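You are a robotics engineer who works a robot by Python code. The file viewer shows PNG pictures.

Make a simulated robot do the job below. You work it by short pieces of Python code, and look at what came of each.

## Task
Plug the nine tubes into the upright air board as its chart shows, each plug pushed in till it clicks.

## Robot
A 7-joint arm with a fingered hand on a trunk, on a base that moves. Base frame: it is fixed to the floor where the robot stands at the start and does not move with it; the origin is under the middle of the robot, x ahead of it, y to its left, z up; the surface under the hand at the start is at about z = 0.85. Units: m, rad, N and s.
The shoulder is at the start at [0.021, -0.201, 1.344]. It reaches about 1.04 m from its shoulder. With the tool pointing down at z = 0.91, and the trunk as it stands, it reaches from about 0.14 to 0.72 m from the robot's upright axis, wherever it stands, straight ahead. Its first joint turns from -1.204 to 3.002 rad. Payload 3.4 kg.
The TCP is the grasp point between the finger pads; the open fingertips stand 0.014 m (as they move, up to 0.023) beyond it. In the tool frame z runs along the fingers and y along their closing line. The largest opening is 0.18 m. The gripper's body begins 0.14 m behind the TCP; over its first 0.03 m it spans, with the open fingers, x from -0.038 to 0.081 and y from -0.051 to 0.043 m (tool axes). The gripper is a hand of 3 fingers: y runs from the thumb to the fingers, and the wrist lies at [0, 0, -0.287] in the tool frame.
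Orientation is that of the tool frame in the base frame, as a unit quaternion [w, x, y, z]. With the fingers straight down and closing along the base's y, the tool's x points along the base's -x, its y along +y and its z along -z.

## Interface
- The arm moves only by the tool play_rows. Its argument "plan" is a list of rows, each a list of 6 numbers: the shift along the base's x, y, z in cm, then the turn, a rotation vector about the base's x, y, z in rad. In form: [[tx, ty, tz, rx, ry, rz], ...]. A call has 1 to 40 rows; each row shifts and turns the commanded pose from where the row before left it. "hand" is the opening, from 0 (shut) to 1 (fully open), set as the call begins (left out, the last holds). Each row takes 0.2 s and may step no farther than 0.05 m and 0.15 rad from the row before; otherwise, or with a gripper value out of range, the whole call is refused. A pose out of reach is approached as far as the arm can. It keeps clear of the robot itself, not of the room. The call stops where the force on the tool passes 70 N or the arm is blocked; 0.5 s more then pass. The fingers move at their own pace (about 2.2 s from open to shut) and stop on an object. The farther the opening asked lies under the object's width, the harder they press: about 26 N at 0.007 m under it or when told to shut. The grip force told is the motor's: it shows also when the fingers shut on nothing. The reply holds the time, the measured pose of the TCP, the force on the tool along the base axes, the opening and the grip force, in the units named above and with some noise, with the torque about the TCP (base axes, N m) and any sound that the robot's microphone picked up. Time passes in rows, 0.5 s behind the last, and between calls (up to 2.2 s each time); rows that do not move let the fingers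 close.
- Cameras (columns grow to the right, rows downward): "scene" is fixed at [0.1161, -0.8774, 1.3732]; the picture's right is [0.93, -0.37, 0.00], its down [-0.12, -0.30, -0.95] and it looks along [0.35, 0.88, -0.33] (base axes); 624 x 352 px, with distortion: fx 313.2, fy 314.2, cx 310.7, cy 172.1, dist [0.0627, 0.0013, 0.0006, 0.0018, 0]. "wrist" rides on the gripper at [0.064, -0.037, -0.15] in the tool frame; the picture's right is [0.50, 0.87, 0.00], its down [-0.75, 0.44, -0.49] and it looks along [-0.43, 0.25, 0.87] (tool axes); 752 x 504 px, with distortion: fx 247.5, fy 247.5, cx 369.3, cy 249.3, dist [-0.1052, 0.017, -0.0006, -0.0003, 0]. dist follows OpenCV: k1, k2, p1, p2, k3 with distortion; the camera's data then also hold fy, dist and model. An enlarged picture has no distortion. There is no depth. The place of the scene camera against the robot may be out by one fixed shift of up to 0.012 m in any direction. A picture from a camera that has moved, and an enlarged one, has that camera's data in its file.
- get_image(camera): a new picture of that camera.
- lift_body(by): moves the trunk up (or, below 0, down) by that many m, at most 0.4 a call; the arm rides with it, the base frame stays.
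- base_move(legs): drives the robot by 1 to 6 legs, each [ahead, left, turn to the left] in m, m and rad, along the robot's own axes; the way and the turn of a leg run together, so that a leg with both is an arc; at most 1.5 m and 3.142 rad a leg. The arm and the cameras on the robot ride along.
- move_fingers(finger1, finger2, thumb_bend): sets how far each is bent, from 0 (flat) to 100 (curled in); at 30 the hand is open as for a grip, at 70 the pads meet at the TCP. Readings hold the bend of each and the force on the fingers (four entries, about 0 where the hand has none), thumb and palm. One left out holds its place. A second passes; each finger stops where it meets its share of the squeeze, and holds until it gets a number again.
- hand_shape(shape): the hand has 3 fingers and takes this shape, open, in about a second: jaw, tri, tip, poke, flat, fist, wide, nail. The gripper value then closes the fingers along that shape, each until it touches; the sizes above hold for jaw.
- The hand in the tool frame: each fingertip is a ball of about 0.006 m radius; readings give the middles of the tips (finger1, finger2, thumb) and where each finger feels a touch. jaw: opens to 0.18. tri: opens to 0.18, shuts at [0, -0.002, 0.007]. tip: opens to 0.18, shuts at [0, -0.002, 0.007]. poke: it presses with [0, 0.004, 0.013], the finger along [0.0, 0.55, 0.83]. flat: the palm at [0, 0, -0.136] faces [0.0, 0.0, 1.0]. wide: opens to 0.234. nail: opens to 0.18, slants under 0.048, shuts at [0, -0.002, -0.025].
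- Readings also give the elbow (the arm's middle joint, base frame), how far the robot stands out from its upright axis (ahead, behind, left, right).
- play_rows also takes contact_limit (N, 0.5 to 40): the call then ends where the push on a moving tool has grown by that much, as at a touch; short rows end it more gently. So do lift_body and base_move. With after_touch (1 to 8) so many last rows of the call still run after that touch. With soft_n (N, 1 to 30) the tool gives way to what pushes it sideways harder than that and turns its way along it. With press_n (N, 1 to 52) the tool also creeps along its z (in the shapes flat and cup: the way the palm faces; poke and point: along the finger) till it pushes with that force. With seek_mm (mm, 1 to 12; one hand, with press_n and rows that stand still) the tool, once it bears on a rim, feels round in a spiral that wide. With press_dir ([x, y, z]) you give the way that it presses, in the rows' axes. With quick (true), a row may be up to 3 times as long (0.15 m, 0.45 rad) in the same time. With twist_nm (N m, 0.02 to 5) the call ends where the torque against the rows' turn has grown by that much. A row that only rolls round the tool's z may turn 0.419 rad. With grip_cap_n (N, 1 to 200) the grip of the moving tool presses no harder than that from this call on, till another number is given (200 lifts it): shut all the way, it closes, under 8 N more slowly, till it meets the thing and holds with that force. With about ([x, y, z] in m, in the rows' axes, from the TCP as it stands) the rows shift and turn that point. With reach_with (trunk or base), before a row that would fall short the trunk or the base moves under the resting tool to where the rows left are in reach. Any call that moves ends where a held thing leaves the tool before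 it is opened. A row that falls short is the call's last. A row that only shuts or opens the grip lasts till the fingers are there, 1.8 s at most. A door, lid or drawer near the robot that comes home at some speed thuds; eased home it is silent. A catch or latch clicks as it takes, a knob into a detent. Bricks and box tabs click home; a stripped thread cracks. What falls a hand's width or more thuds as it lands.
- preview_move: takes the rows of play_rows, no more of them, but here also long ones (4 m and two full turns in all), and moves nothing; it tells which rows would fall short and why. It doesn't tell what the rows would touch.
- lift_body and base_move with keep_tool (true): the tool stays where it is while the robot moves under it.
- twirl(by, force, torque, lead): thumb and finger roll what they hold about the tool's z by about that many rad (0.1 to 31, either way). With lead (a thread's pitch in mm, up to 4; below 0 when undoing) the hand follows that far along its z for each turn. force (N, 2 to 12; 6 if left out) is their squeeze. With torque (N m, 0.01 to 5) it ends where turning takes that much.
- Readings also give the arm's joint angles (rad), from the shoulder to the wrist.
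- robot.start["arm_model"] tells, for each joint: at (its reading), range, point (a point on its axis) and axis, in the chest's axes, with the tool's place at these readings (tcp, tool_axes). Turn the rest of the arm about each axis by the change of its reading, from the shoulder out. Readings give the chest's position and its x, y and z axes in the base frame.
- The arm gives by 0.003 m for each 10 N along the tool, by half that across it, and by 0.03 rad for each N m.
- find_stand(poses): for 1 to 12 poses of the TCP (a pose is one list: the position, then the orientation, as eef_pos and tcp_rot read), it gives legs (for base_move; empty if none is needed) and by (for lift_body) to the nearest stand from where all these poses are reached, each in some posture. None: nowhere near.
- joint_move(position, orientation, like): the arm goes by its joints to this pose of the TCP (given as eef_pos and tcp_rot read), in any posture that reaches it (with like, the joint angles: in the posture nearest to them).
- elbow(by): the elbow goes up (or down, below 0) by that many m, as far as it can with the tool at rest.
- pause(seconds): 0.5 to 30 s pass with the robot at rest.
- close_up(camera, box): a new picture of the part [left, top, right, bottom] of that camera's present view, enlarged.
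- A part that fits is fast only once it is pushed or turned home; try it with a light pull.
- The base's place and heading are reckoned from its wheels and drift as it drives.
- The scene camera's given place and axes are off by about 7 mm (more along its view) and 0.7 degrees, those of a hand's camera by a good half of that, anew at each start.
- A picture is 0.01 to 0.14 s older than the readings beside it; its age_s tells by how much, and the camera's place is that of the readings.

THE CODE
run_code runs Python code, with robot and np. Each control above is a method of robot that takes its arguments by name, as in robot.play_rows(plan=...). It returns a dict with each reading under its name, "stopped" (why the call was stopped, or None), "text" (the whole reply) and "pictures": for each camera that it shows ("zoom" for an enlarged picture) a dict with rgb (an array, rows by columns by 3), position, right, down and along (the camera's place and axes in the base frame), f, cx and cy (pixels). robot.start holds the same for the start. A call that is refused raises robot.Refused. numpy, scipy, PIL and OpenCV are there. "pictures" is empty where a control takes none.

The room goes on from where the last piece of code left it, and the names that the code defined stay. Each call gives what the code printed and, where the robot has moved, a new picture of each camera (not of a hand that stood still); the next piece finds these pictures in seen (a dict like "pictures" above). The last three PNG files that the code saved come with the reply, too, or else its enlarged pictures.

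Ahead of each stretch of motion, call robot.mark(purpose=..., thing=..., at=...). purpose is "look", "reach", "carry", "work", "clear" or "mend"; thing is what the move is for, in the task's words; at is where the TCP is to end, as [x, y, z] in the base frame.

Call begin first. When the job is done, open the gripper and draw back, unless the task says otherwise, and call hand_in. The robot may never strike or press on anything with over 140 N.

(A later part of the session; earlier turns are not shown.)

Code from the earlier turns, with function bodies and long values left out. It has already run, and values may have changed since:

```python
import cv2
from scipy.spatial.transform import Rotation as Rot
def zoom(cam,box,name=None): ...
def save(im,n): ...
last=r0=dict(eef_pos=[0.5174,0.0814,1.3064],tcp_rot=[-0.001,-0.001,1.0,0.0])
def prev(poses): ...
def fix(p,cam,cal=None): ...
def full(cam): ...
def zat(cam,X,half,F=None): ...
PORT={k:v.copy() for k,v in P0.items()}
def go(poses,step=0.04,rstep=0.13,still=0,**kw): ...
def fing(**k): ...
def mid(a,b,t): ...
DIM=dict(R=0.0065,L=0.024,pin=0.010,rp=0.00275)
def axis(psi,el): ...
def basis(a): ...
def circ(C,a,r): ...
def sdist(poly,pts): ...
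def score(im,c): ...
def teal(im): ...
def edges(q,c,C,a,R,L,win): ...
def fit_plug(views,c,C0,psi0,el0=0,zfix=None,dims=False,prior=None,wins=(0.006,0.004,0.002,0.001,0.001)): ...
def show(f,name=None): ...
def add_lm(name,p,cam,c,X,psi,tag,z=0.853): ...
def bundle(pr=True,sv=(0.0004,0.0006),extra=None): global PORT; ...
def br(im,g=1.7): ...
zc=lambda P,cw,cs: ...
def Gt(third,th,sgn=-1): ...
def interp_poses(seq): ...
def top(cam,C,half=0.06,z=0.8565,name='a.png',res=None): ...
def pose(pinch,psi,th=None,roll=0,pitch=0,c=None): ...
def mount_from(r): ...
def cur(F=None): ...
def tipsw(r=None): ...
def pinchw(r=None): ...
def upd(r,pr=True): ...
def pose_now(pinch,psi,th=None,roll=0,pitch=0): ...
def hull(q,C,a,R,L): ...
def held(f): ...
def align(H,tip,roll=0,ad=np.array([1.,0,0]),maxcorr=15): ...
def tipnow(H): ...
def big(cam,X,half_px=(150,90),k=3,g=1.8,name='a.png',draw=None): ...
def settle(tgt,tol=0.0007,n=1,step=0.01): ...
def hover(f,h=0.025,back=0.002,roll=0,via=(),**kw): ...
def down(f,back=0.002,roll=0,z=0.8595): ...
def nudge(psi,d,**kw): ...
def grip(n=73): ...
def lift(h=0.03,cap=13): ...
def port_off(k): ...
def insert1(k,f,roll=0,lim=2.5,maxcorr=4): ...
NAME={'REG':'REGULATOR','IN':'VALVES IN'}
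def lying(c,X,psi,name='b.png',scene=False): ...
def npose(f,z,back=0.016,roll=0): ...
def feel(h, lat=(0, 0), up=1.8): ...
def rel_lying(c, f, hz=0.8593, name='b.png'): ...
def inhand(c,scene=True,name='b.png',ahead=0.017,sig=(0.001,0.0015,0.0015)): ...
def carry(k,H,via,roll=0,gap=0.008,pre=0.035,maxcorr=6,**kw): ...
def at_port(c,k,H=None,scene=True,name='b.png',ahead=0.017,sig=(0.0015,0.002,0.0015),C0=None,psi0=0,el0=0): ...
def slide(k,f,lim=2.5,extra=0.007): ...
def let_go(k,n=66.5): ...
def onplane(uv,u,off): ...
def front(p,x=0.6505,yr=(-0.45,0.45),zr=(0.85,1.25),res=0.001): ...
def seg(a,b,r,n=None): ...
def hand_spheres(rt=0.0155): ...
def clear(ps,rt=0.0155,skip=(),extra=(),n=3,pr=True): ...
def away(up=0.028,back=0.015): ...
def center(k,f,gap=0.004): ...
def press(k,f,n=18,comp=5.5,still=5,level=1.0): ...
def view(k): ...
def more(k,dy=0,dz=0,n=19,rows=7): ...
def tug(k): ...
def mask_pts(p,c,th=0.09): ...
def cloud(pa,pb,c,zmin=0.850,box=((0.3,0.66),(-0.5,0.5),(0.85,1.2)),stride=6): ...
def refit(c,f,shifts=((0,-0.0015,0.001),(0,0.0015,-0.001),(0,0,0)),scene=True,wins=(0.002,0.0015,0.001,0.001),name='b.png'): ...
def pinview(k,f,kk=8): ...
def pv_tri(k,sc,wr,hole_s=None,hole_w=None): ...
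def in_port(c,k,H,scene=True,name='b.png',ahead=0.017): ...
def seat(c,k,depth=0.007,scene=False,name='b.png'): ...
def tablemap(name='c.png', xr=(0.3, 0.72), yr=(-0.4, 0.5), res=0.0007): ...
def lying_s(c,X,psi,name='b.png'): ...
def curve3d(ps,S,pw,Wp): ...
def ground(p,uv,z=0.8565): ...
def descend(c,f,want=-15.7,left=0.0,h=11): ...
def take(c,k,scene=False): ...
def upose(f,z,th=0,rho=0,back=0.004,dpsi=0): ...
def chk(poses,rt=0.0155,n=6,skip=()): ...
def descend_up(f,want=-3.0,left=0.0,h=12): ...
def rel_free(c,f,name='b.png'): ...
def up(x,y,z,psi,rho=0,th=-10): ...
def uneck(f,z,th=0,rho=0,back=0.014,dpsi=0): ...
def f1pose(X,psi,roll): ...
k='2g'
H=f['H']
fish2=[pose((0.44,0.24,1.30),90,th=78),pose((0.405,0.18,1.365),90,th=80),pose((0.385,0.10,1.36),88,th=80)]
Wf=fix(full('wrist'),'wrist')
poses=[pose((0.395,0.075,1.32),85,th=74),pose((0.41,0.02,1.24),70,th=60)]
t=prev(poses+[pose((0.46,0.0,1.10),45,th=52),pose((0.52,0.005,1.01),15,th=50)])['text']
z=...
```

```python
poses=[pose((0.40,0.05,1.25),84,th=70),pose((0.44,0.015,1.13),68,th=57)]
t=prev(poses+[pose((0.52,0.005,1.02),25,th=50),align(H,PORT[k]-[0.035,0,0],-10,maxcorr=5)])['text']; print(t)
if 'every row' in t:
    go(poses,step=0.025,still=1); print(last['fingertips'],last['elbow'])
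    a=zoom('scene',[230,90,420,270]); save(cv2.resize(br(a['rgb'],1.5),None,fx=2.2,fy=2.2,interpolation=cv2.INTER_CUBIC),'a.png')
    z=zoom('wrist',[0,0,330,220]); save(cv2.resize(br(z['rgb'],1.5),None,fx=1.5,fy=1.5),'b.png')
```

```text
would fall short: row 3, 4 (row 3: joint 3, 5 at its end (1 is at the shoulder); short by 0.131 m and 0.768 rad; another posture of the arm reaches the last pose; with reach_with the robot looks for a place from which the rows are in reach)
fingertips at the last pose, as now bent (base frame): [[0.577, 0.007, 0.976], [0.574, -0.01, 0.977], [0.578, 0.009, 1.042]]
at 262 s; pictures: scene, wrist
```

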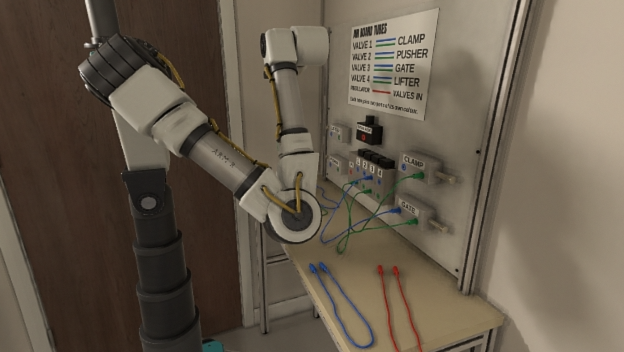

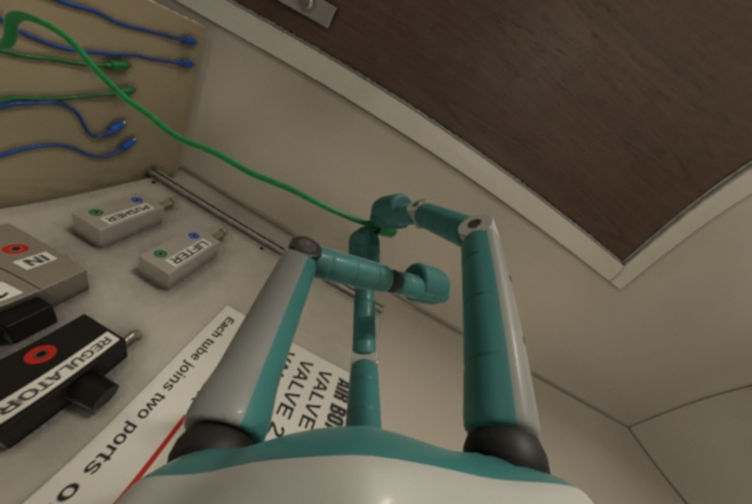

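```python
am=robot.start['arm_model']; print([ (j.get('range')) for j in (am['joints'] if isinstance(am,dict) and 'joints' in am else [])] or am)
end=[align(H,PORT[k]-[0.035,0,0],-10,maxcorr=5)]
C={'A':[pose((0.39,0.04,1.24),80,th=70),pose((0.45,0.01,1.10),55,th=55),pose((0.52,0.005,1.01),20)],
'B':[pose((0.41,0.06,1.25),80,th=74),pose((0.45,0.03,1.13),55,th=64),pose((0.52,0.01,1.02),20,th=54)],
'C':[pose((0.41,0.07,1.25),75,th=76),pose((0.46,0.04,1.12),45,th=65),pose((0.53,0.01,1.01),12,th=52)],
'D':[pose((0.40,0.07,1.24),84,th=75),pose((0.43,0.04,1.10),68,th=64),pose((0.50,0.02,1.01),30,th=52)],
'E':[pose((0.40,0.05,1.22),84,th=76),pose((0.43,0.02,1.08),65,th=66),pose((0.51,0.01,1.00),25,th=54)]}
for n_,ps in C.items(): print(n_,prev(ps+end)['text'].split('\n')[0][:150])
```

```text
{'at': [1.79891, 0.15376, -1.1753, 1.56015, 1.80589, -1.99317, -0.06981], 'range': [[-1.15192, 2.96706], [-0.40143, 2.56563], [-2.56563, 2.56563], [0.03491, 2.51327], [-2.86234, 2.86234], [-2.00713, 2.00713], [-3.00197, 3.00197]], 'point': [[0.0157, -0.1234, 0.0008], [0.0157, -0.1984, 0.001], [0.1267, -0.216, 0.0272], [0.3874, -0.2278, 0.1013], [0.425, -0.1295, 0.1548], [0.5056, 0.0859, 0.2541], [0.5061, 0.0858, 0.1991]], 'axis': [[0.0, -1.0, 0.0019], [0.2294, -0.0019, -0.9733], [0.9619, -0.1527, 0.227], [-0.2691, -0.3789, 0.8854], [0.0595, 0.911, 0.408], [0.9975, -0.0698, 0.0103], [0.0101, -0.0029, -0.9999]], 'slides': [False, False, False, False, False, False, False], 'tcp': [0.5085, 0.0851, -0.0331], 'tool_axes': [[-0.9999, -0.0001, -0.0101], [0.0, 1.0, -0.0029], [0.0101, -0.0029, -0.9999]]}
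A would fall short: row 2, 3, 4 (row 2: joint 4, 5 at its end (1 is at the shoulder); short by 0.132 m and 0.454 rad; another posture of the arm reaches
B would fall short: row 2, 3, 4 (row 2: joint 4, 5 at its end (1 is at the shoulder); short by 0.083 m and 0.297 rad; another posture of the arm reaches
C would fall short: row 2, 3, 4 (row 2: joint 4, 5 at its end (1 is at the shoulder); short by 0.138 m and 0.559 rad; another posture of the arm reaches
D would fall short: row 3, 4 (row 3: joint 3, 4, 5 at its end (1 is at the shoulder); short by 0.065 m and 0.436 rad; another posture of the arm reaches
E would fall short: row 3, 4 (row 3: joint 3, 4, 5 at its end (1 is at the shoulder); short by 0.057 m and 0.419 rad; another posture of the arm reaches
at 262 s; pictures: scene, wrist
```

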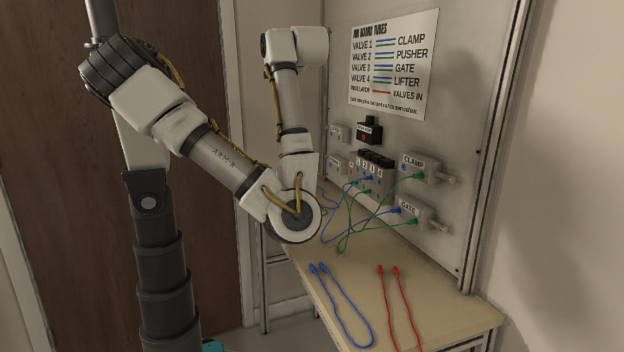

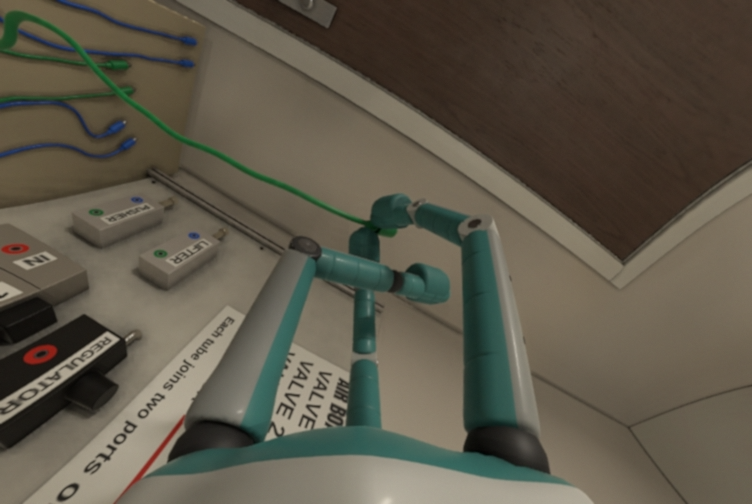

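```python
SH=np.array([0.02,-0.203,1.345])
def wd(ps): return round(float(np.linalg.norm(ps[0]-ps[1][:,2]*0.287-SH)),3)
C={'F':[pose((0.405,0.07,1.24),90,th=70),pose((0.44,0.04,1.09),85,th=57),pose((0.51,0.03,1.01),55),pose((0.555,0.012,0.99),20,roll=-5)],
'G':[pose((0.41,0.07,1.25),90,th=70),pose((0.45,0.04,1.10),86,th=56),pose((0.52,0.04,1.01),55),pose((0.56,0.015,0.99),20,roll=-5)]}
print(wd(cur()))
for n_,ps in C.items(): print(n_,[wd(p_) for p_ in ps+end],prev(ps+end)['text'].split('\n')[0][:150])
```

```text
0.362
F [0.385, 0.411, 0.391, 0.388, 0.459] every row is in reach
G [0.39, 0.422, 0.402, 0.394, 0.459] every row is in reach
at 262 s; pictures: scene, wrist
```

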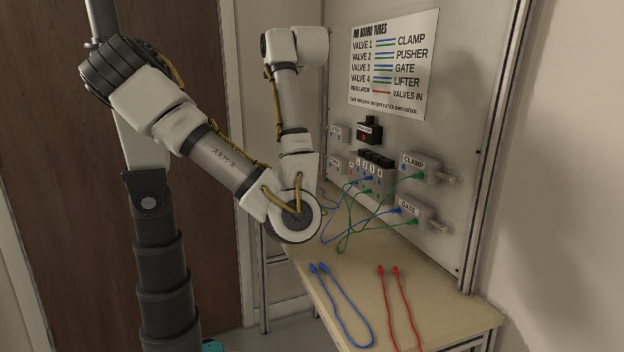

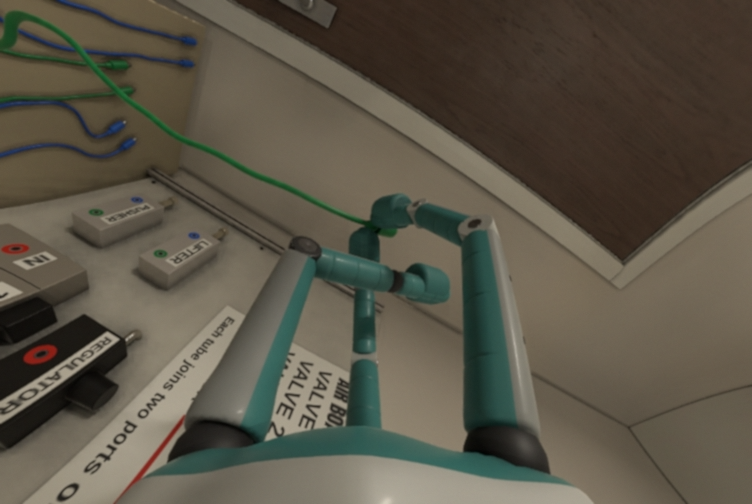

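```python
go(C['F'][:2],step=0.028,still=1); print(last['fingertips'],last['elbow'])
a=zoom('scene',[230,90,420,270]); save(cv2.resize(br(a['rgb'],1.5),None,fx=2.2,fy=2.2,interpolation=cv2.INTER_CUBIC),'a.png')
z=zoom('wrist',[0,0,400,268]); save(cv2.resize(br(z['rgb'],1.5),None,fx=1.5,fy=1.5),'b.png')
```

```text
t 264.7 stop None pos [0.4366, 0.0311, 1.0889] F [0.1, -0.5, 0.0] M [-0.01, 0.0, -0.01] bend [68.0, 70.0, 100.0] ff [6.6, 6.5, 0.1, 0.0, 0.1, 0.0] grip 6.4
   extra {'touch': [[0.0062, 0.0069, 0.0126], [-0.0051, 0.0056, 0.0127], None]}
   err mm [-2.3 -0.4  1.9] deg [-0.31 -0.06 -0.23] q [0.407, 0.62, -0.442, 2.365, 1.389, -1.333, -0.384]
[[0.0091, 0.0055, 0.0065], [-0.0075, 0.0024, 0.0061], [0.0002, 0.054, -0.0384]] [0.1761, -0.4125, 1.0613]
at 265 s; pictures: scene, wrist, a.png, b.png
```

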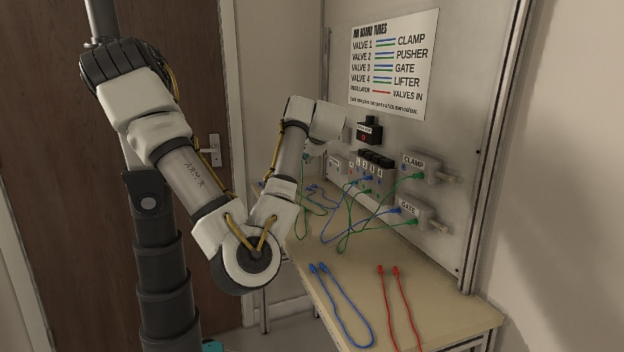

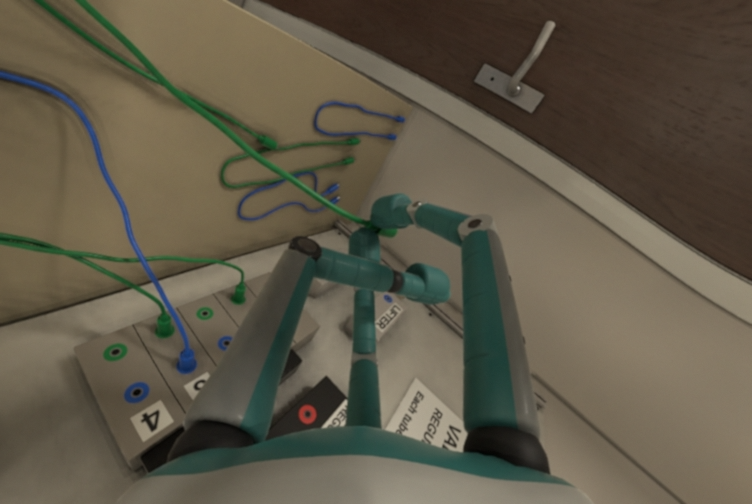

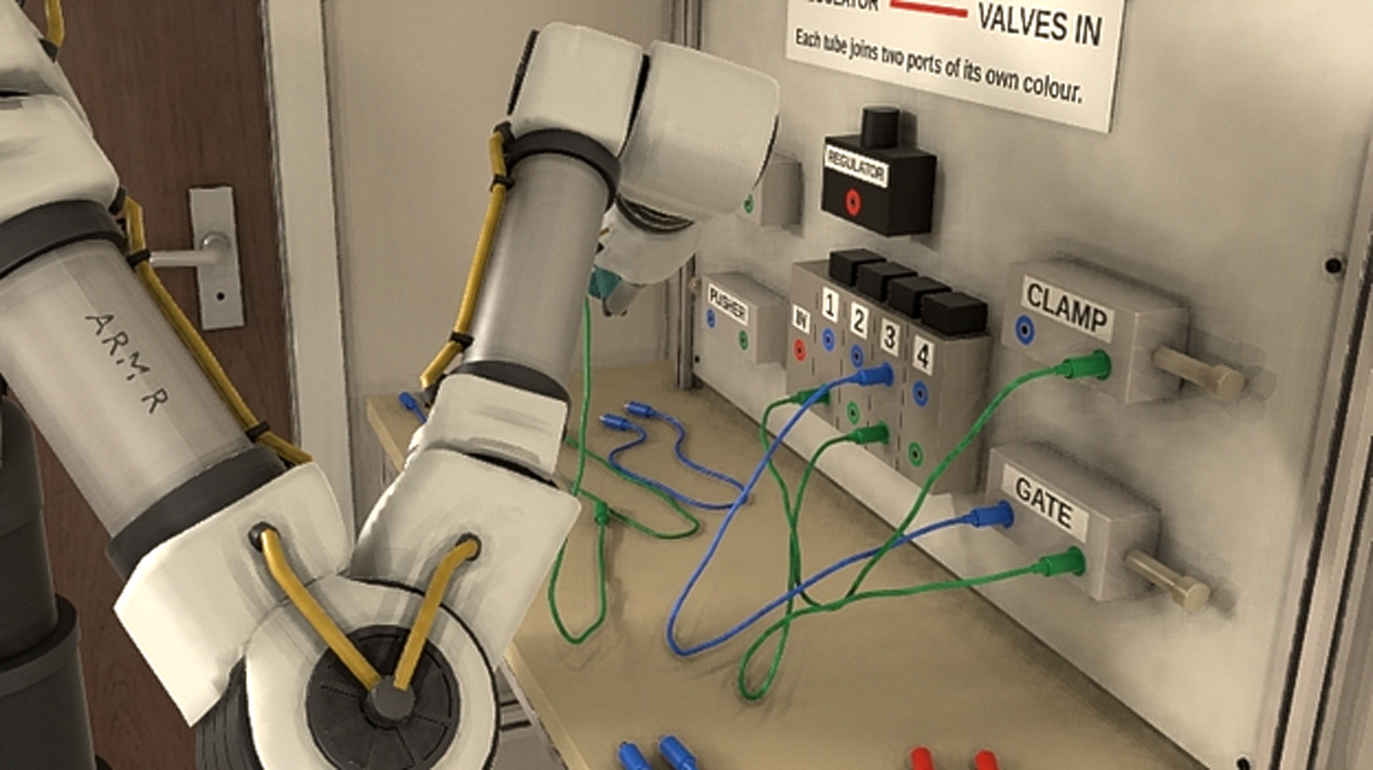

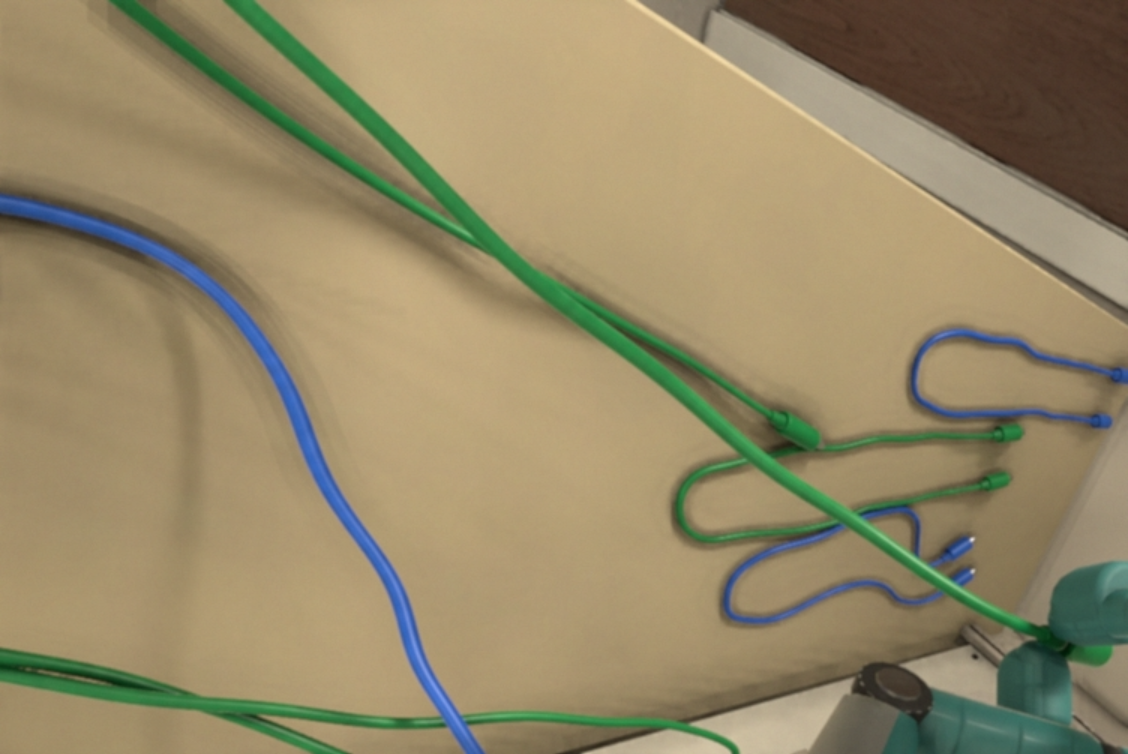

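```python
f=inhand('g',scene=False); H=f['H']
H2=dict(H); 
poses=C['F'][2:]+[align(H,PORT[k]-[0.03,0,0],-10,maxcorr=5),align(H,PORT[k]-[0.010,0,0],-10,maxcorr=5)]
if chk(poses,rt=0.0095):
    go(poses,step=0.03,still=1)
    f=at_port('g',k,H,scene=True); pinview(k,f)
```

```text
C [0.4383 0.0533 1.0919] psi 80.2 el 21.2 R 6.40 L 24.00 n [41] inl 38 sd [0.5  0.97 0.33] [0.9 1.1]
   neck rel to pinch mm [-0.2  1.  -3.8] yaw -4.5 pitch 14.5
   min clearance per leg [72, 40, 16, 9]
   every row is in reach
t 268.6 stop None pos [0.594, 0.0003, 0.9707] F [0.9, -0.2, 0.0] M [-0.03, 0.01, 0.0] bend [69.0, 70.0, 100.0] ff [4.7, 4.4, 0.0, 0.1, 0.0, 0.0] grip 4.5
   extra {'touch': [[0.004, 0.0055, 0.008], [-0.0016, 0.0044, 0.0078], None]}
   err mm [-1.7  0.7 -1.6] deg [ 0.18 -0.13 -0.05] q [0.286, -0.04, -0.785, 1.885, -0.459, -1.599, 0.583]
   view offset mm [ 0.  -0.8 -0.1] ['4g']
C [ 0.6198 -0.0002  0.9719] psi -5.0 el 15.8 R 6.39 L 24.00 n [42, 49] inl 76 sd [0.08 0.11 0.09] [0.9 0.7]
   neck rel to pinch [ 3.7  0.1 -2.2] tip - port mm [-9.3 -0.9  4.1]
split at 720
at 269 s; pictures: scene, wrist, b.png, a.png
```

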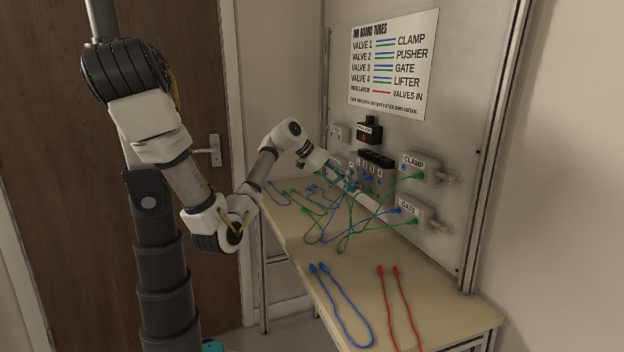

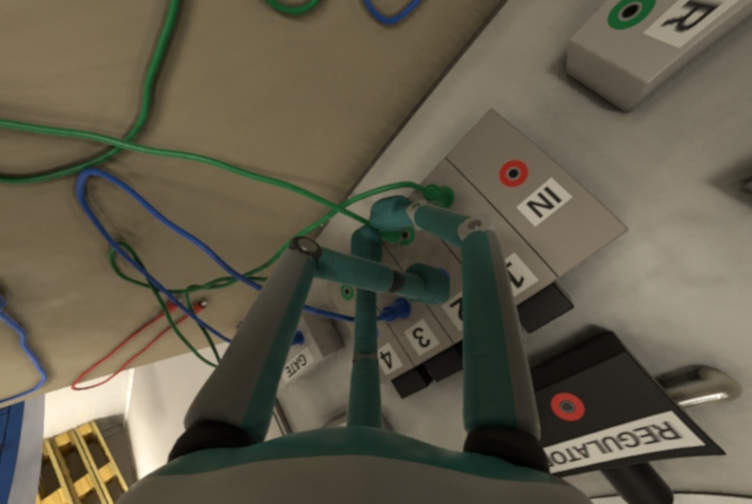

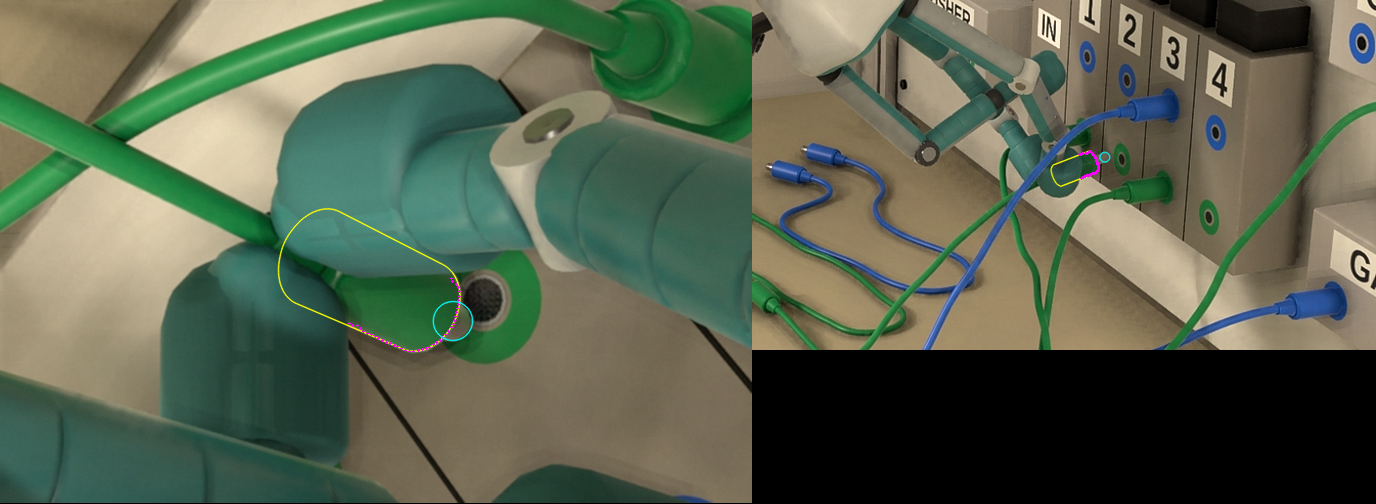

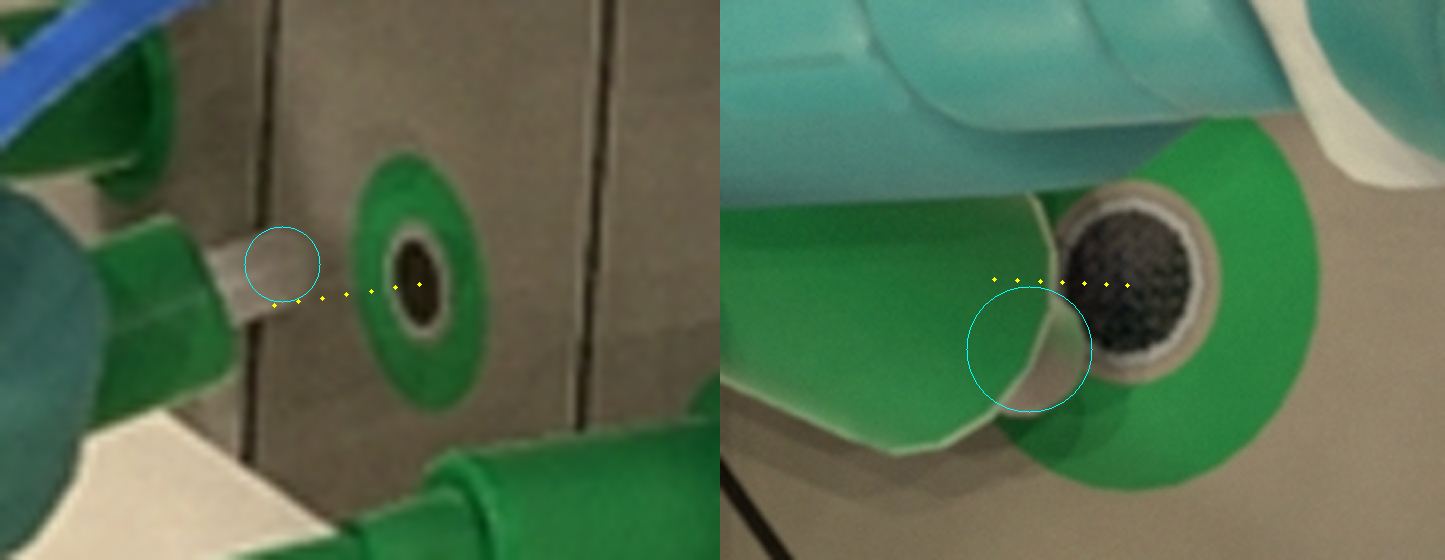

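```python
robot.mark(purpose='work',thing='plug into port '+NAME[k],at=[float(x) for x in PORT[k]-[0.03,0,0]])
def recenter(k,f,gap=0.004,dpitch=0,dyaw=0,bias=(0,0,0.0004)):
    # relative move: turn about the pin's tip, and bring the tip before the hole
    p,R=cur(); T=f['tip']+f['d']; dR=Rot.from_euler('zy',[dyaw,dpitch],degrees=True)
    e=PORT[k]-[gap,0,0]+bias-f['tip']; sh=(T+dR.apply(p-T))-p+e
    n=max(1,int(np.ceil(np.linalg.norm(sh)/0.005)),int(np.ceil(np.hypot(dpitch,dyaw)/3)))
    rv=dR.as_rotvec()/n
    upd(robot.play_rows(plan=[[*map(float,sh*100/n),*map(float,rv)]]*n))
H=f['H']; recenter(k,f,gap=0.004,dpitch=3.0,dyaw=2.0)
f=at_port('g',k,H,scene=True); pinview(k,f)
p,R=cur(); clear((p+[0.026,0,0.012],R),rt=0.0095,n=4)
```

```text
t 269.5 stop None pos [0.599, -0.0016, 0.9702] F [0.3, 0.1, 0.1] M [0.01, -0.03, 0.02] bend [69.0, 70.0, 100.0] ff [4.6, 4.4, 0.0, 0.0, 0.0, 0.0] grip 4.4
   extra {'touch': [[0.0047, 0.0048, 0.0083], [-0.0012, 0.0038, 0.008], None]}
   view offset mm [0.  1.3 0.3] ['3b']
C [ 0.6245 -0.0006  0.9695] psi -3.6 el 13.4 R 6.39 L 24.00 n [35, 45] inl 70 sd [0.08 0.11 0.11] [0.8 0.8]
   neck rel to pinch [ 3.1  0.6 -2.3] tip - port mm [-4.3 -0.8  0.8]
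split at 720
   clear [(0, 'valve', 'thtip'), (5, '3bplug', 'f2mid'), (7, '3btube', 'f2mid'), (11, '1gplug', 'f1thim')]
at 270 s; pictures: scene, wrist, b.png, a.png
```

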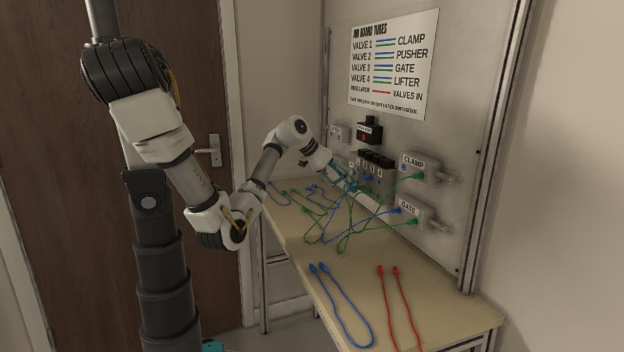

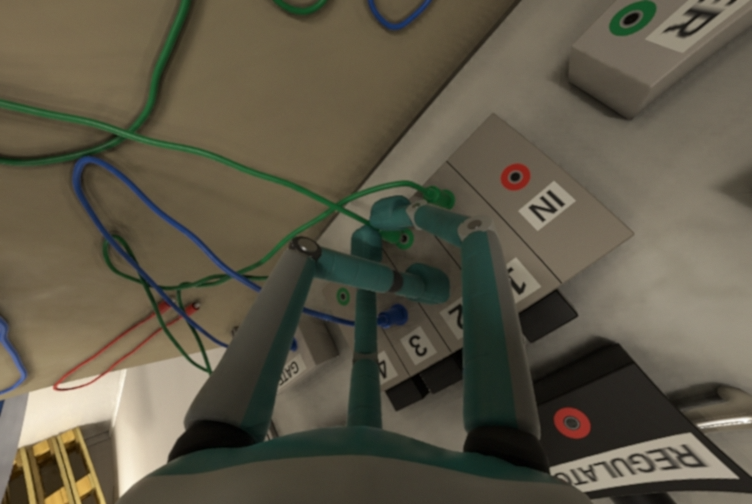

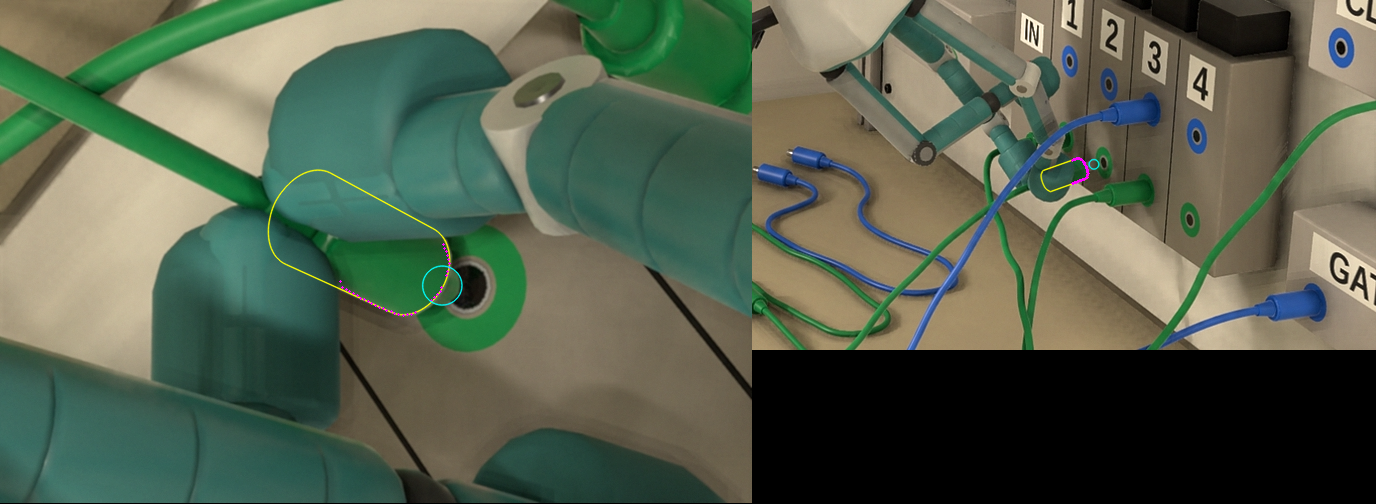

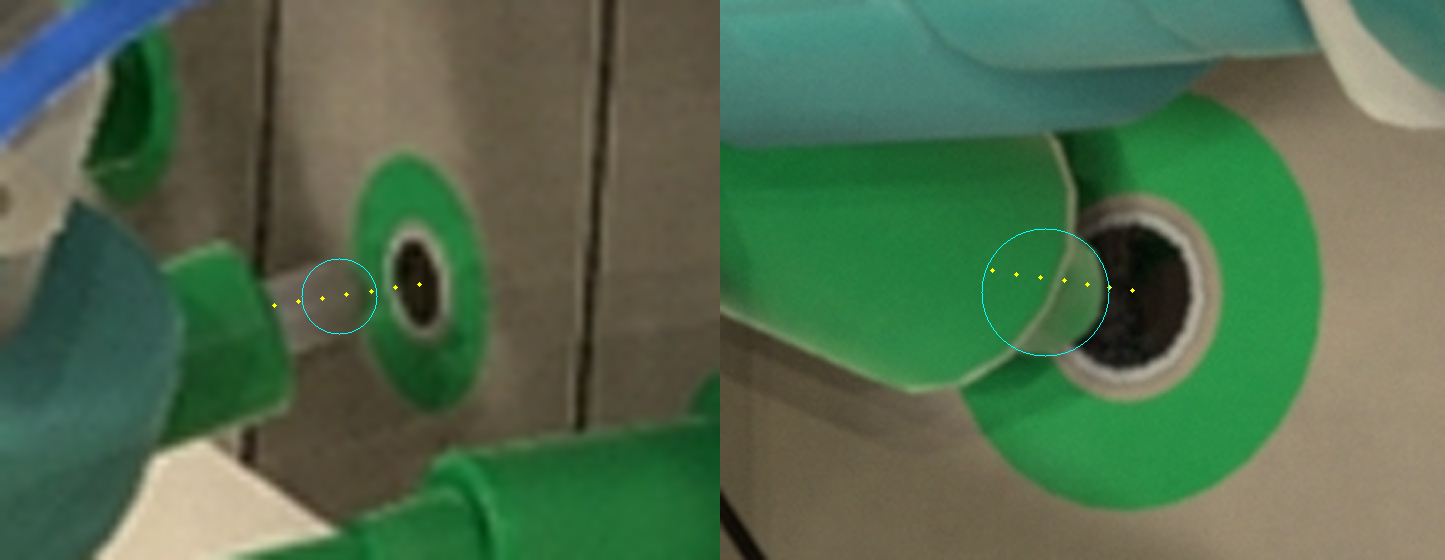

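```python
def slide2(k,f,lim=2.5,bias=(0,0)):
    B=f['tip']-f['a']*DIM['rp']; e=(PORT[k]-B)*100; n=int(np.ceil((e[0]+0.45)/0.2))
    rows=[[0.15,float(e[1]+bias[0]/10),float(e[2]+bias[1]/10),0,0,0]]+[[0.2,0,0,0,0,0]]*(n-1)
    upd(robot.play_rows(plan=rows,contact_limit=lim)); print('   tips',last['fingertips'][:2])
H=f['H']; slide2(k,f,bias=(-0.2,0.1))
f=in_port('g',k,H); pinview(k,f); print((pinchw()-f['d']-PORT[k])*1000)
```

```text
t 271.3 stop stopped in row 6: the force on the tool changed by as much as was asked; the commanded pose now lies on the row's line, as far along as the tool got pos [0.6073, 0.0004, 0.9693] F [-0.2, -0.6, 0.2] M [0.03, 0.0, -0.02] bend [69.0, 71.0, 100.0] ff [5.3, 5.4, 0.1, 0.1, 0.1, 0.0] grip 5.3
   extra {'touch': [[0.0052, 0.0044, 0.0084], [-0.002, 0.0032, 0.0093], None], 'stopped in row 6': "the force on the tool changed by as much as was asked; the commanded pose now lies on the row's line, as far along as the tool got"}
   tips [[0.008, 0.005, 0.0057], [-0.0048, 0.0023, 0.0055]]
   view offset mm [0.  1.1 1.9] ['4g']
C [0.6311 0.0005 0.9684] psi -5.3 el 15.5 R 6.40 L 24.00 n [33, 39] inl 50 sd [0.1  0.12 0.14] [0.9 1. ]
   neck rel to pinch [ 2.1  1.1 -2.7] tip - port mm [ 2.  -0.3  0.5]
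split at 720
[-37.0128   2.3996  -6.8438]
at 271 s; pictures: scene, wrist, b.png, a.png
```

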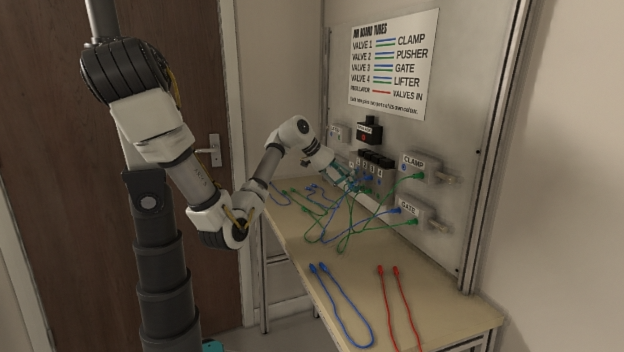

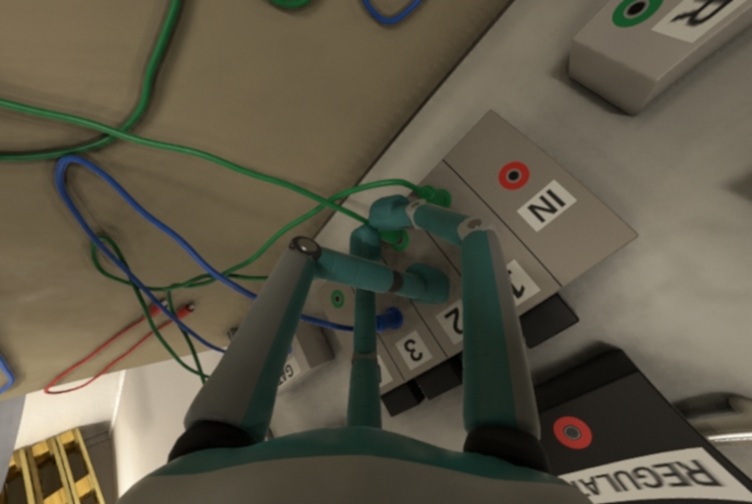

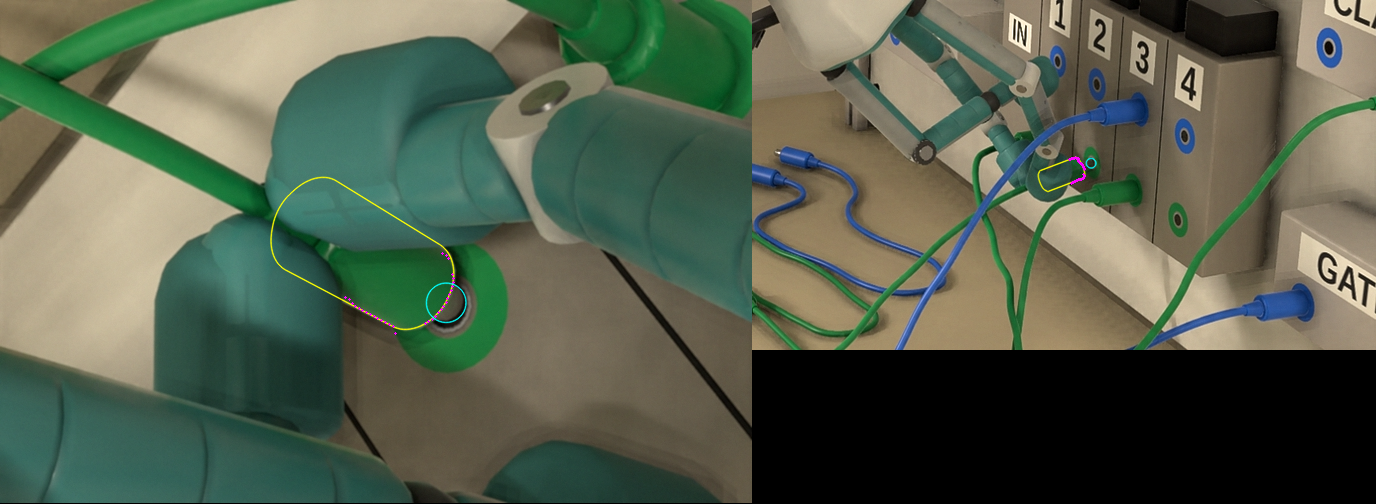

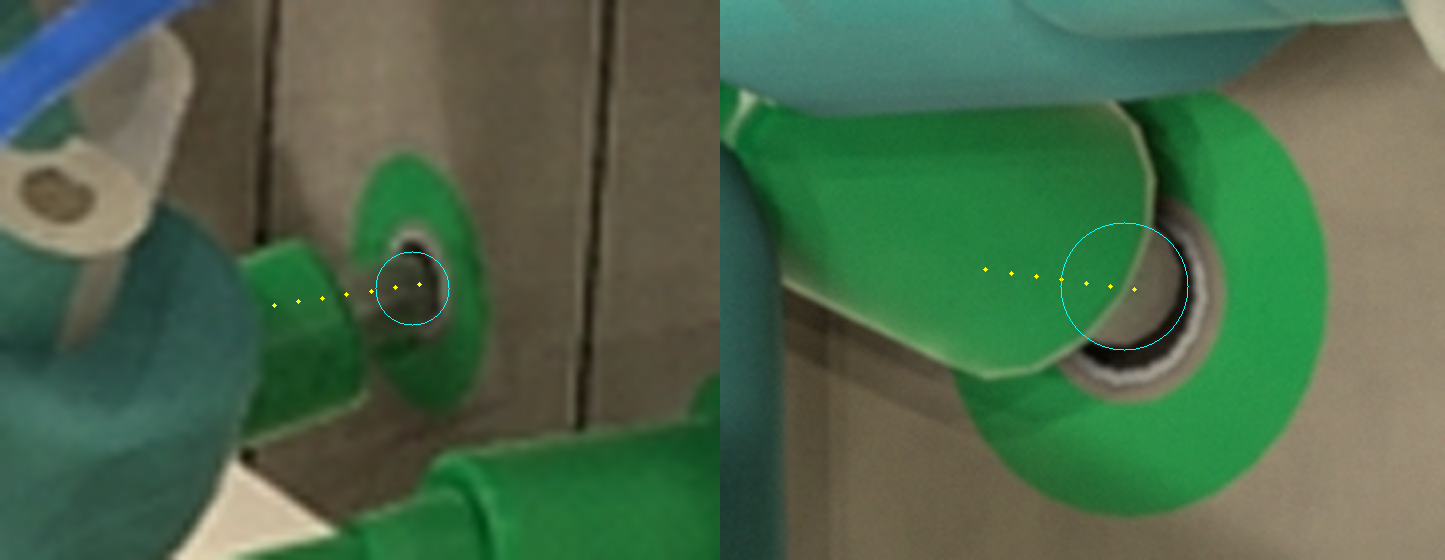

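```python
def level(k,f,frac=0.85,dpitch=0,n=4,N=4):
    T=f['tip']-f['a']*0.039; e=(PORT[k]-T)*100*frac; p,R=cur(); ab=pinchw()-p
    rows=[[0,float(e[1]/N),float(e[2]/N),0,float(np.radians(dpitch)/N),0]]*N
    r=upd(robot.play_rows(plan=rows,press_n=n,press_dir=[1,0,0],about=[float(x) for x in ab])); print('   by',(e[1:]*10).round(1),'tips',last['fingertips'][:2]); return r
H=f['H']; level(k,f,0.85,dpitch=-5)
p,R=cur(); Hn=dict(C=R.T@(PORT[k]+[-0.018,0,-0.001]-p),a=R.T@axis(0,0.04))
f=in_port('g',k,Hn); pinview(k,f); print((pinchw()-f['d']-PORT[k])*1000)
clear((p+[0.016,0,0.005],R),rt=0.0095,n=4)
```

```text
t 272.6 stop None pos [0.6076, -0.0026, 0.9773] F [-3.6, -0.5, -0.8] M [0.01, 0.05, 0.02] bend [69.0, 71.0, 100.0] ff [6.9, 4.4, 0.1, 0.0, 0.0, 0.0] grip 5.7
   extra {'touch': [[0.0069, 0.0036, 0.0108], [-0.0008, 0.002, 0.0087], None]}
   by [-2.7  8.4] tips [[0.01, 0.0022, 0.0068], [-0.0042, 0.0021, 0.0036]]
C [0.6326 0.0003 0.9724] psi -4.4 el 6.4 R 6.40 L 24.00 n [21, 39] inl 27 sd [0.12 0.14 0.14] [1.1 1. ]
   neck rel to pinch [ 3.1  1.4 -4.3] tip - port mm [ 4.2 -0.3  1. ]
split at 720
[-37.2579   1.8766   1.3352]
   clear [(5, '3bplug', 'f2mid'), (5, '3btube', 'f2mid'), (6, 'valve', 'thtip'), (12, '1gplug', 'f1thim')]
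at 273 s; pictures: scene, wrist, b.png, a.png
```

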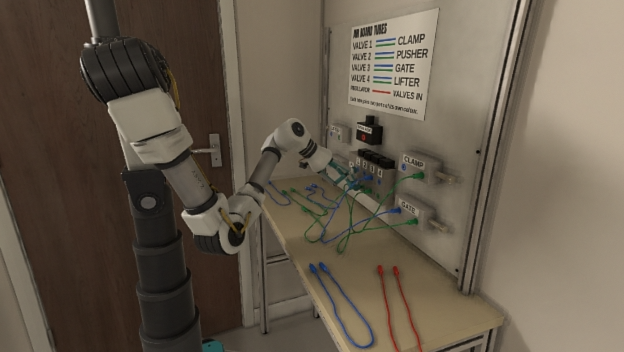

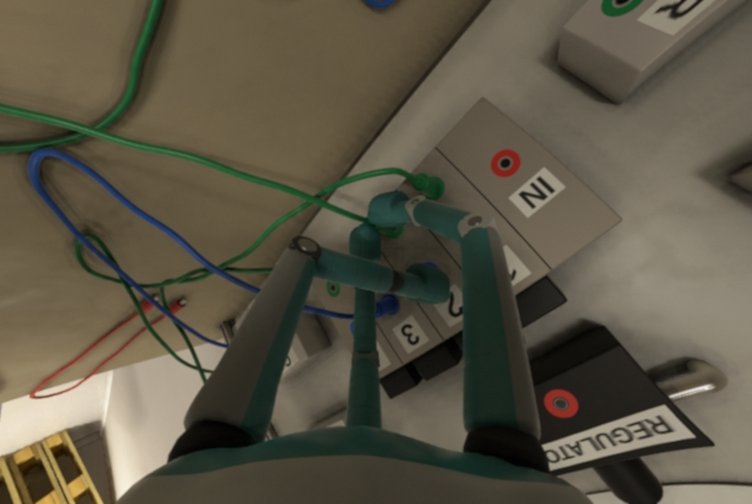

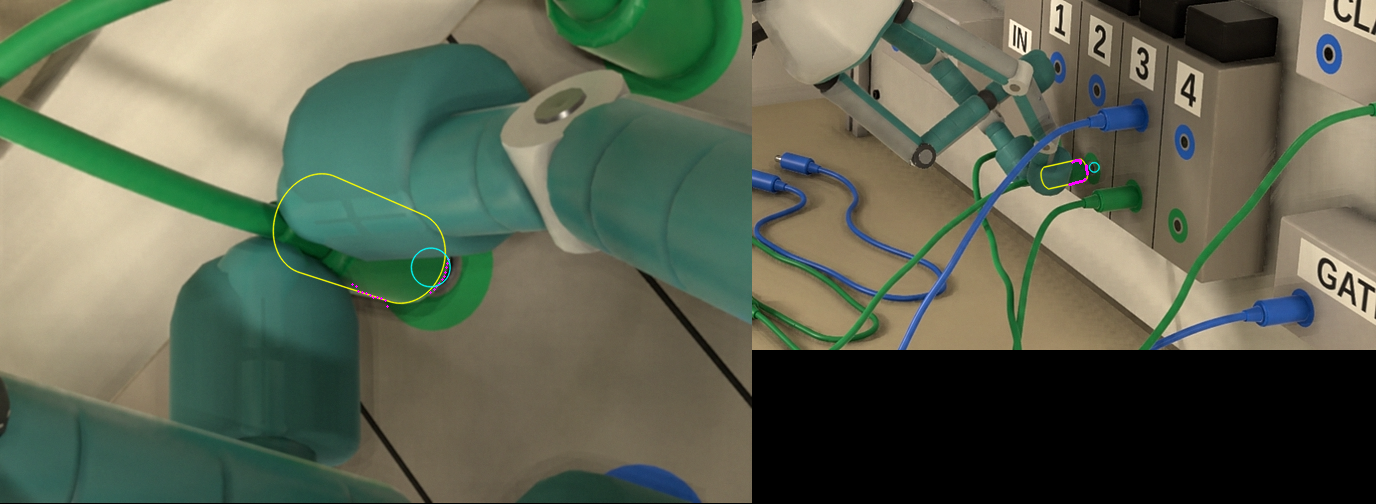

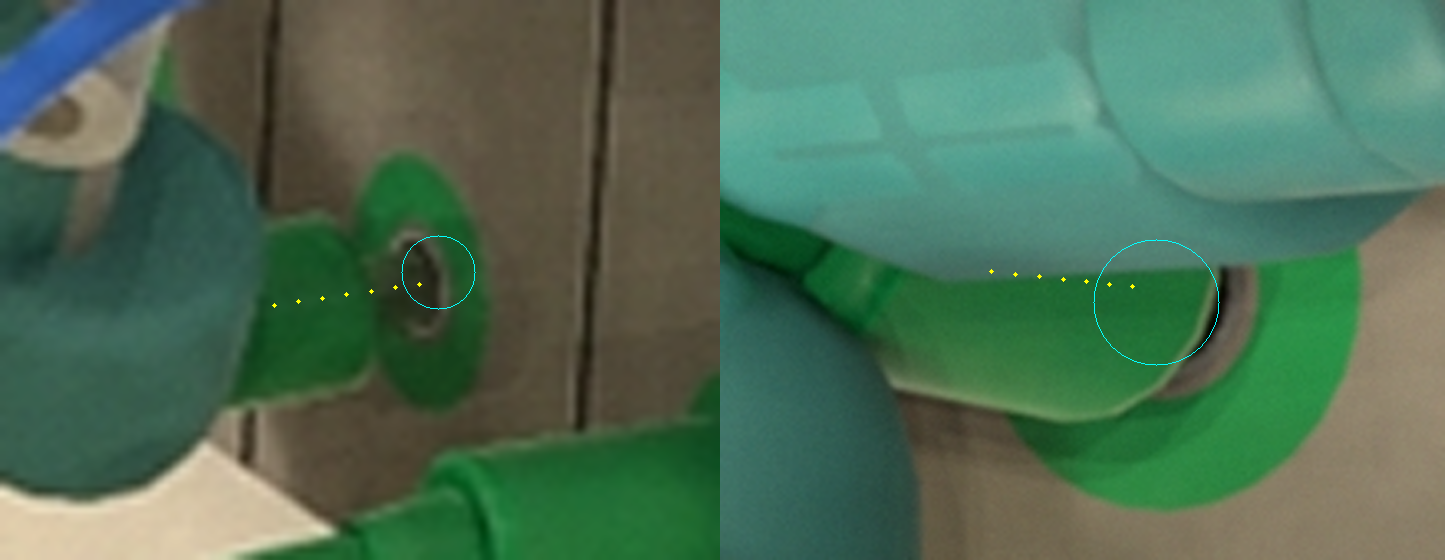

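```python
def press2(k,dy=0,dz=4.5,n=20,still=9):
    rows=[[0,dy/40,dz/40,0,0,0]]*4+[[0]*6]*still
    r=upd(robot.play_rows(plan=[[float(x) for x in r_] for r_ in rows],press_n=n,press_dir=[1,0,0])); print('   tips',last['fingertips'][:2],'pinch-port',((pinchw()-PORT[k])*1000).round(1)); return r.get('heard')
h=press2(k,dy=0.6,dz=4.0,still=8); print(h); view(k)
```

```text
t 275.8 stop None pos [0.6212, -0.0036, 0.9826] F [-12.57, 0.08, 0.88] M [-0.01, 0.14, 0.07] bend [70.0, 73.0, 100.0] ff [6.9, 10.4, 0.0, 0.0, 0.0, 0.0] grip 7.9
   extra {'touch': [[0.0089, -0.0028, 0.0079], [-0.0012, -0.0068, 0.0068], None]}
   tips [[0.0124, -0.0038, 0.0038], [-0.0026, -0.0095, -0.0002]] pinch-port [-33.3   2.5   2.2]
None
at 276 s; pictures: scene, wrist, a.png, b.png
```

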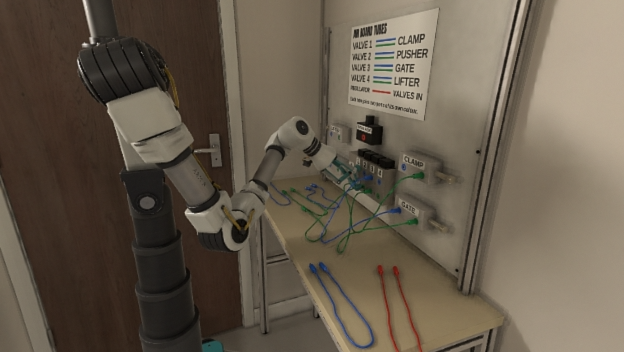

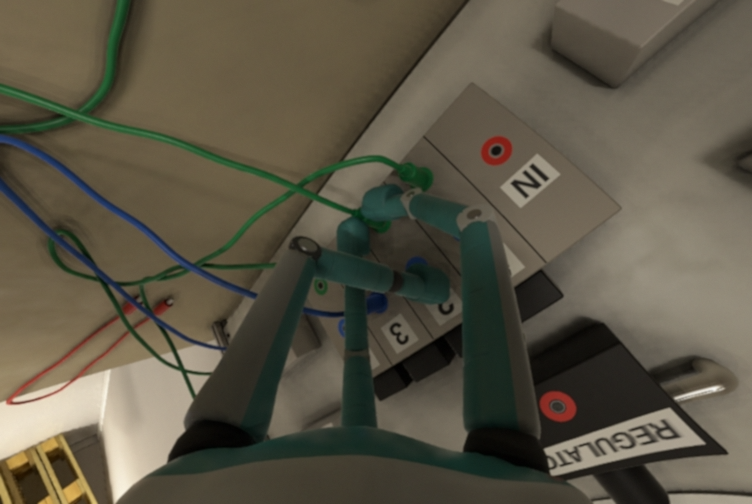

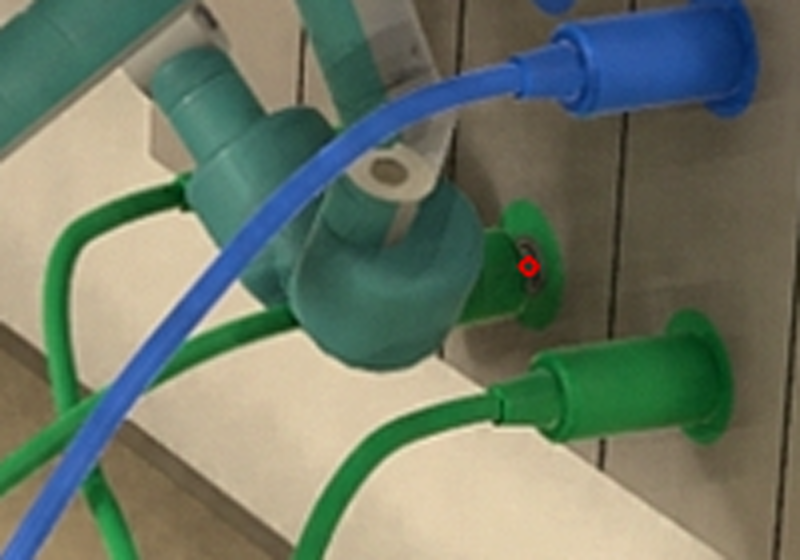

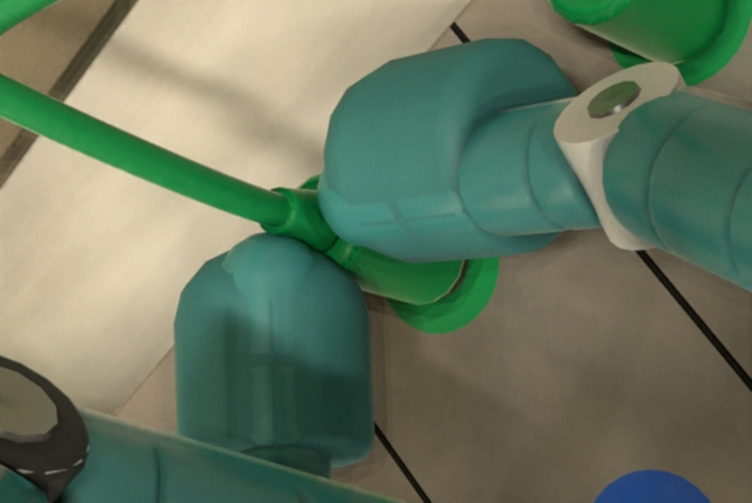

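```python
h=more(k,dy=-1.5,dz=0,n=20,rows=6); print(h); view(k)
```

```text
t 277.6 stop None pos [0.6266, -0.005, 0.9834] F [-14.46, -0.26, 3.62] M [-0.01, 0.11, 0.02] bend [68.0, 74.0, 100.0] ff [2.1, 12.9, 0.1, 0.1, 0.1, 0.1] grip 7.1
   extra {'touch': [[0.0085, 0.001, 0.0079], [0.0006, -0.0113, 0.004], None]}
   tips [[0.0112, 0.0027, 0.0061], [-0.0012, -0.0137, -0.0022]] pinch-port [-26.4   0.9   3.3]
None
at 278 s; pictures: scene, wrist, a.png, b.png
```

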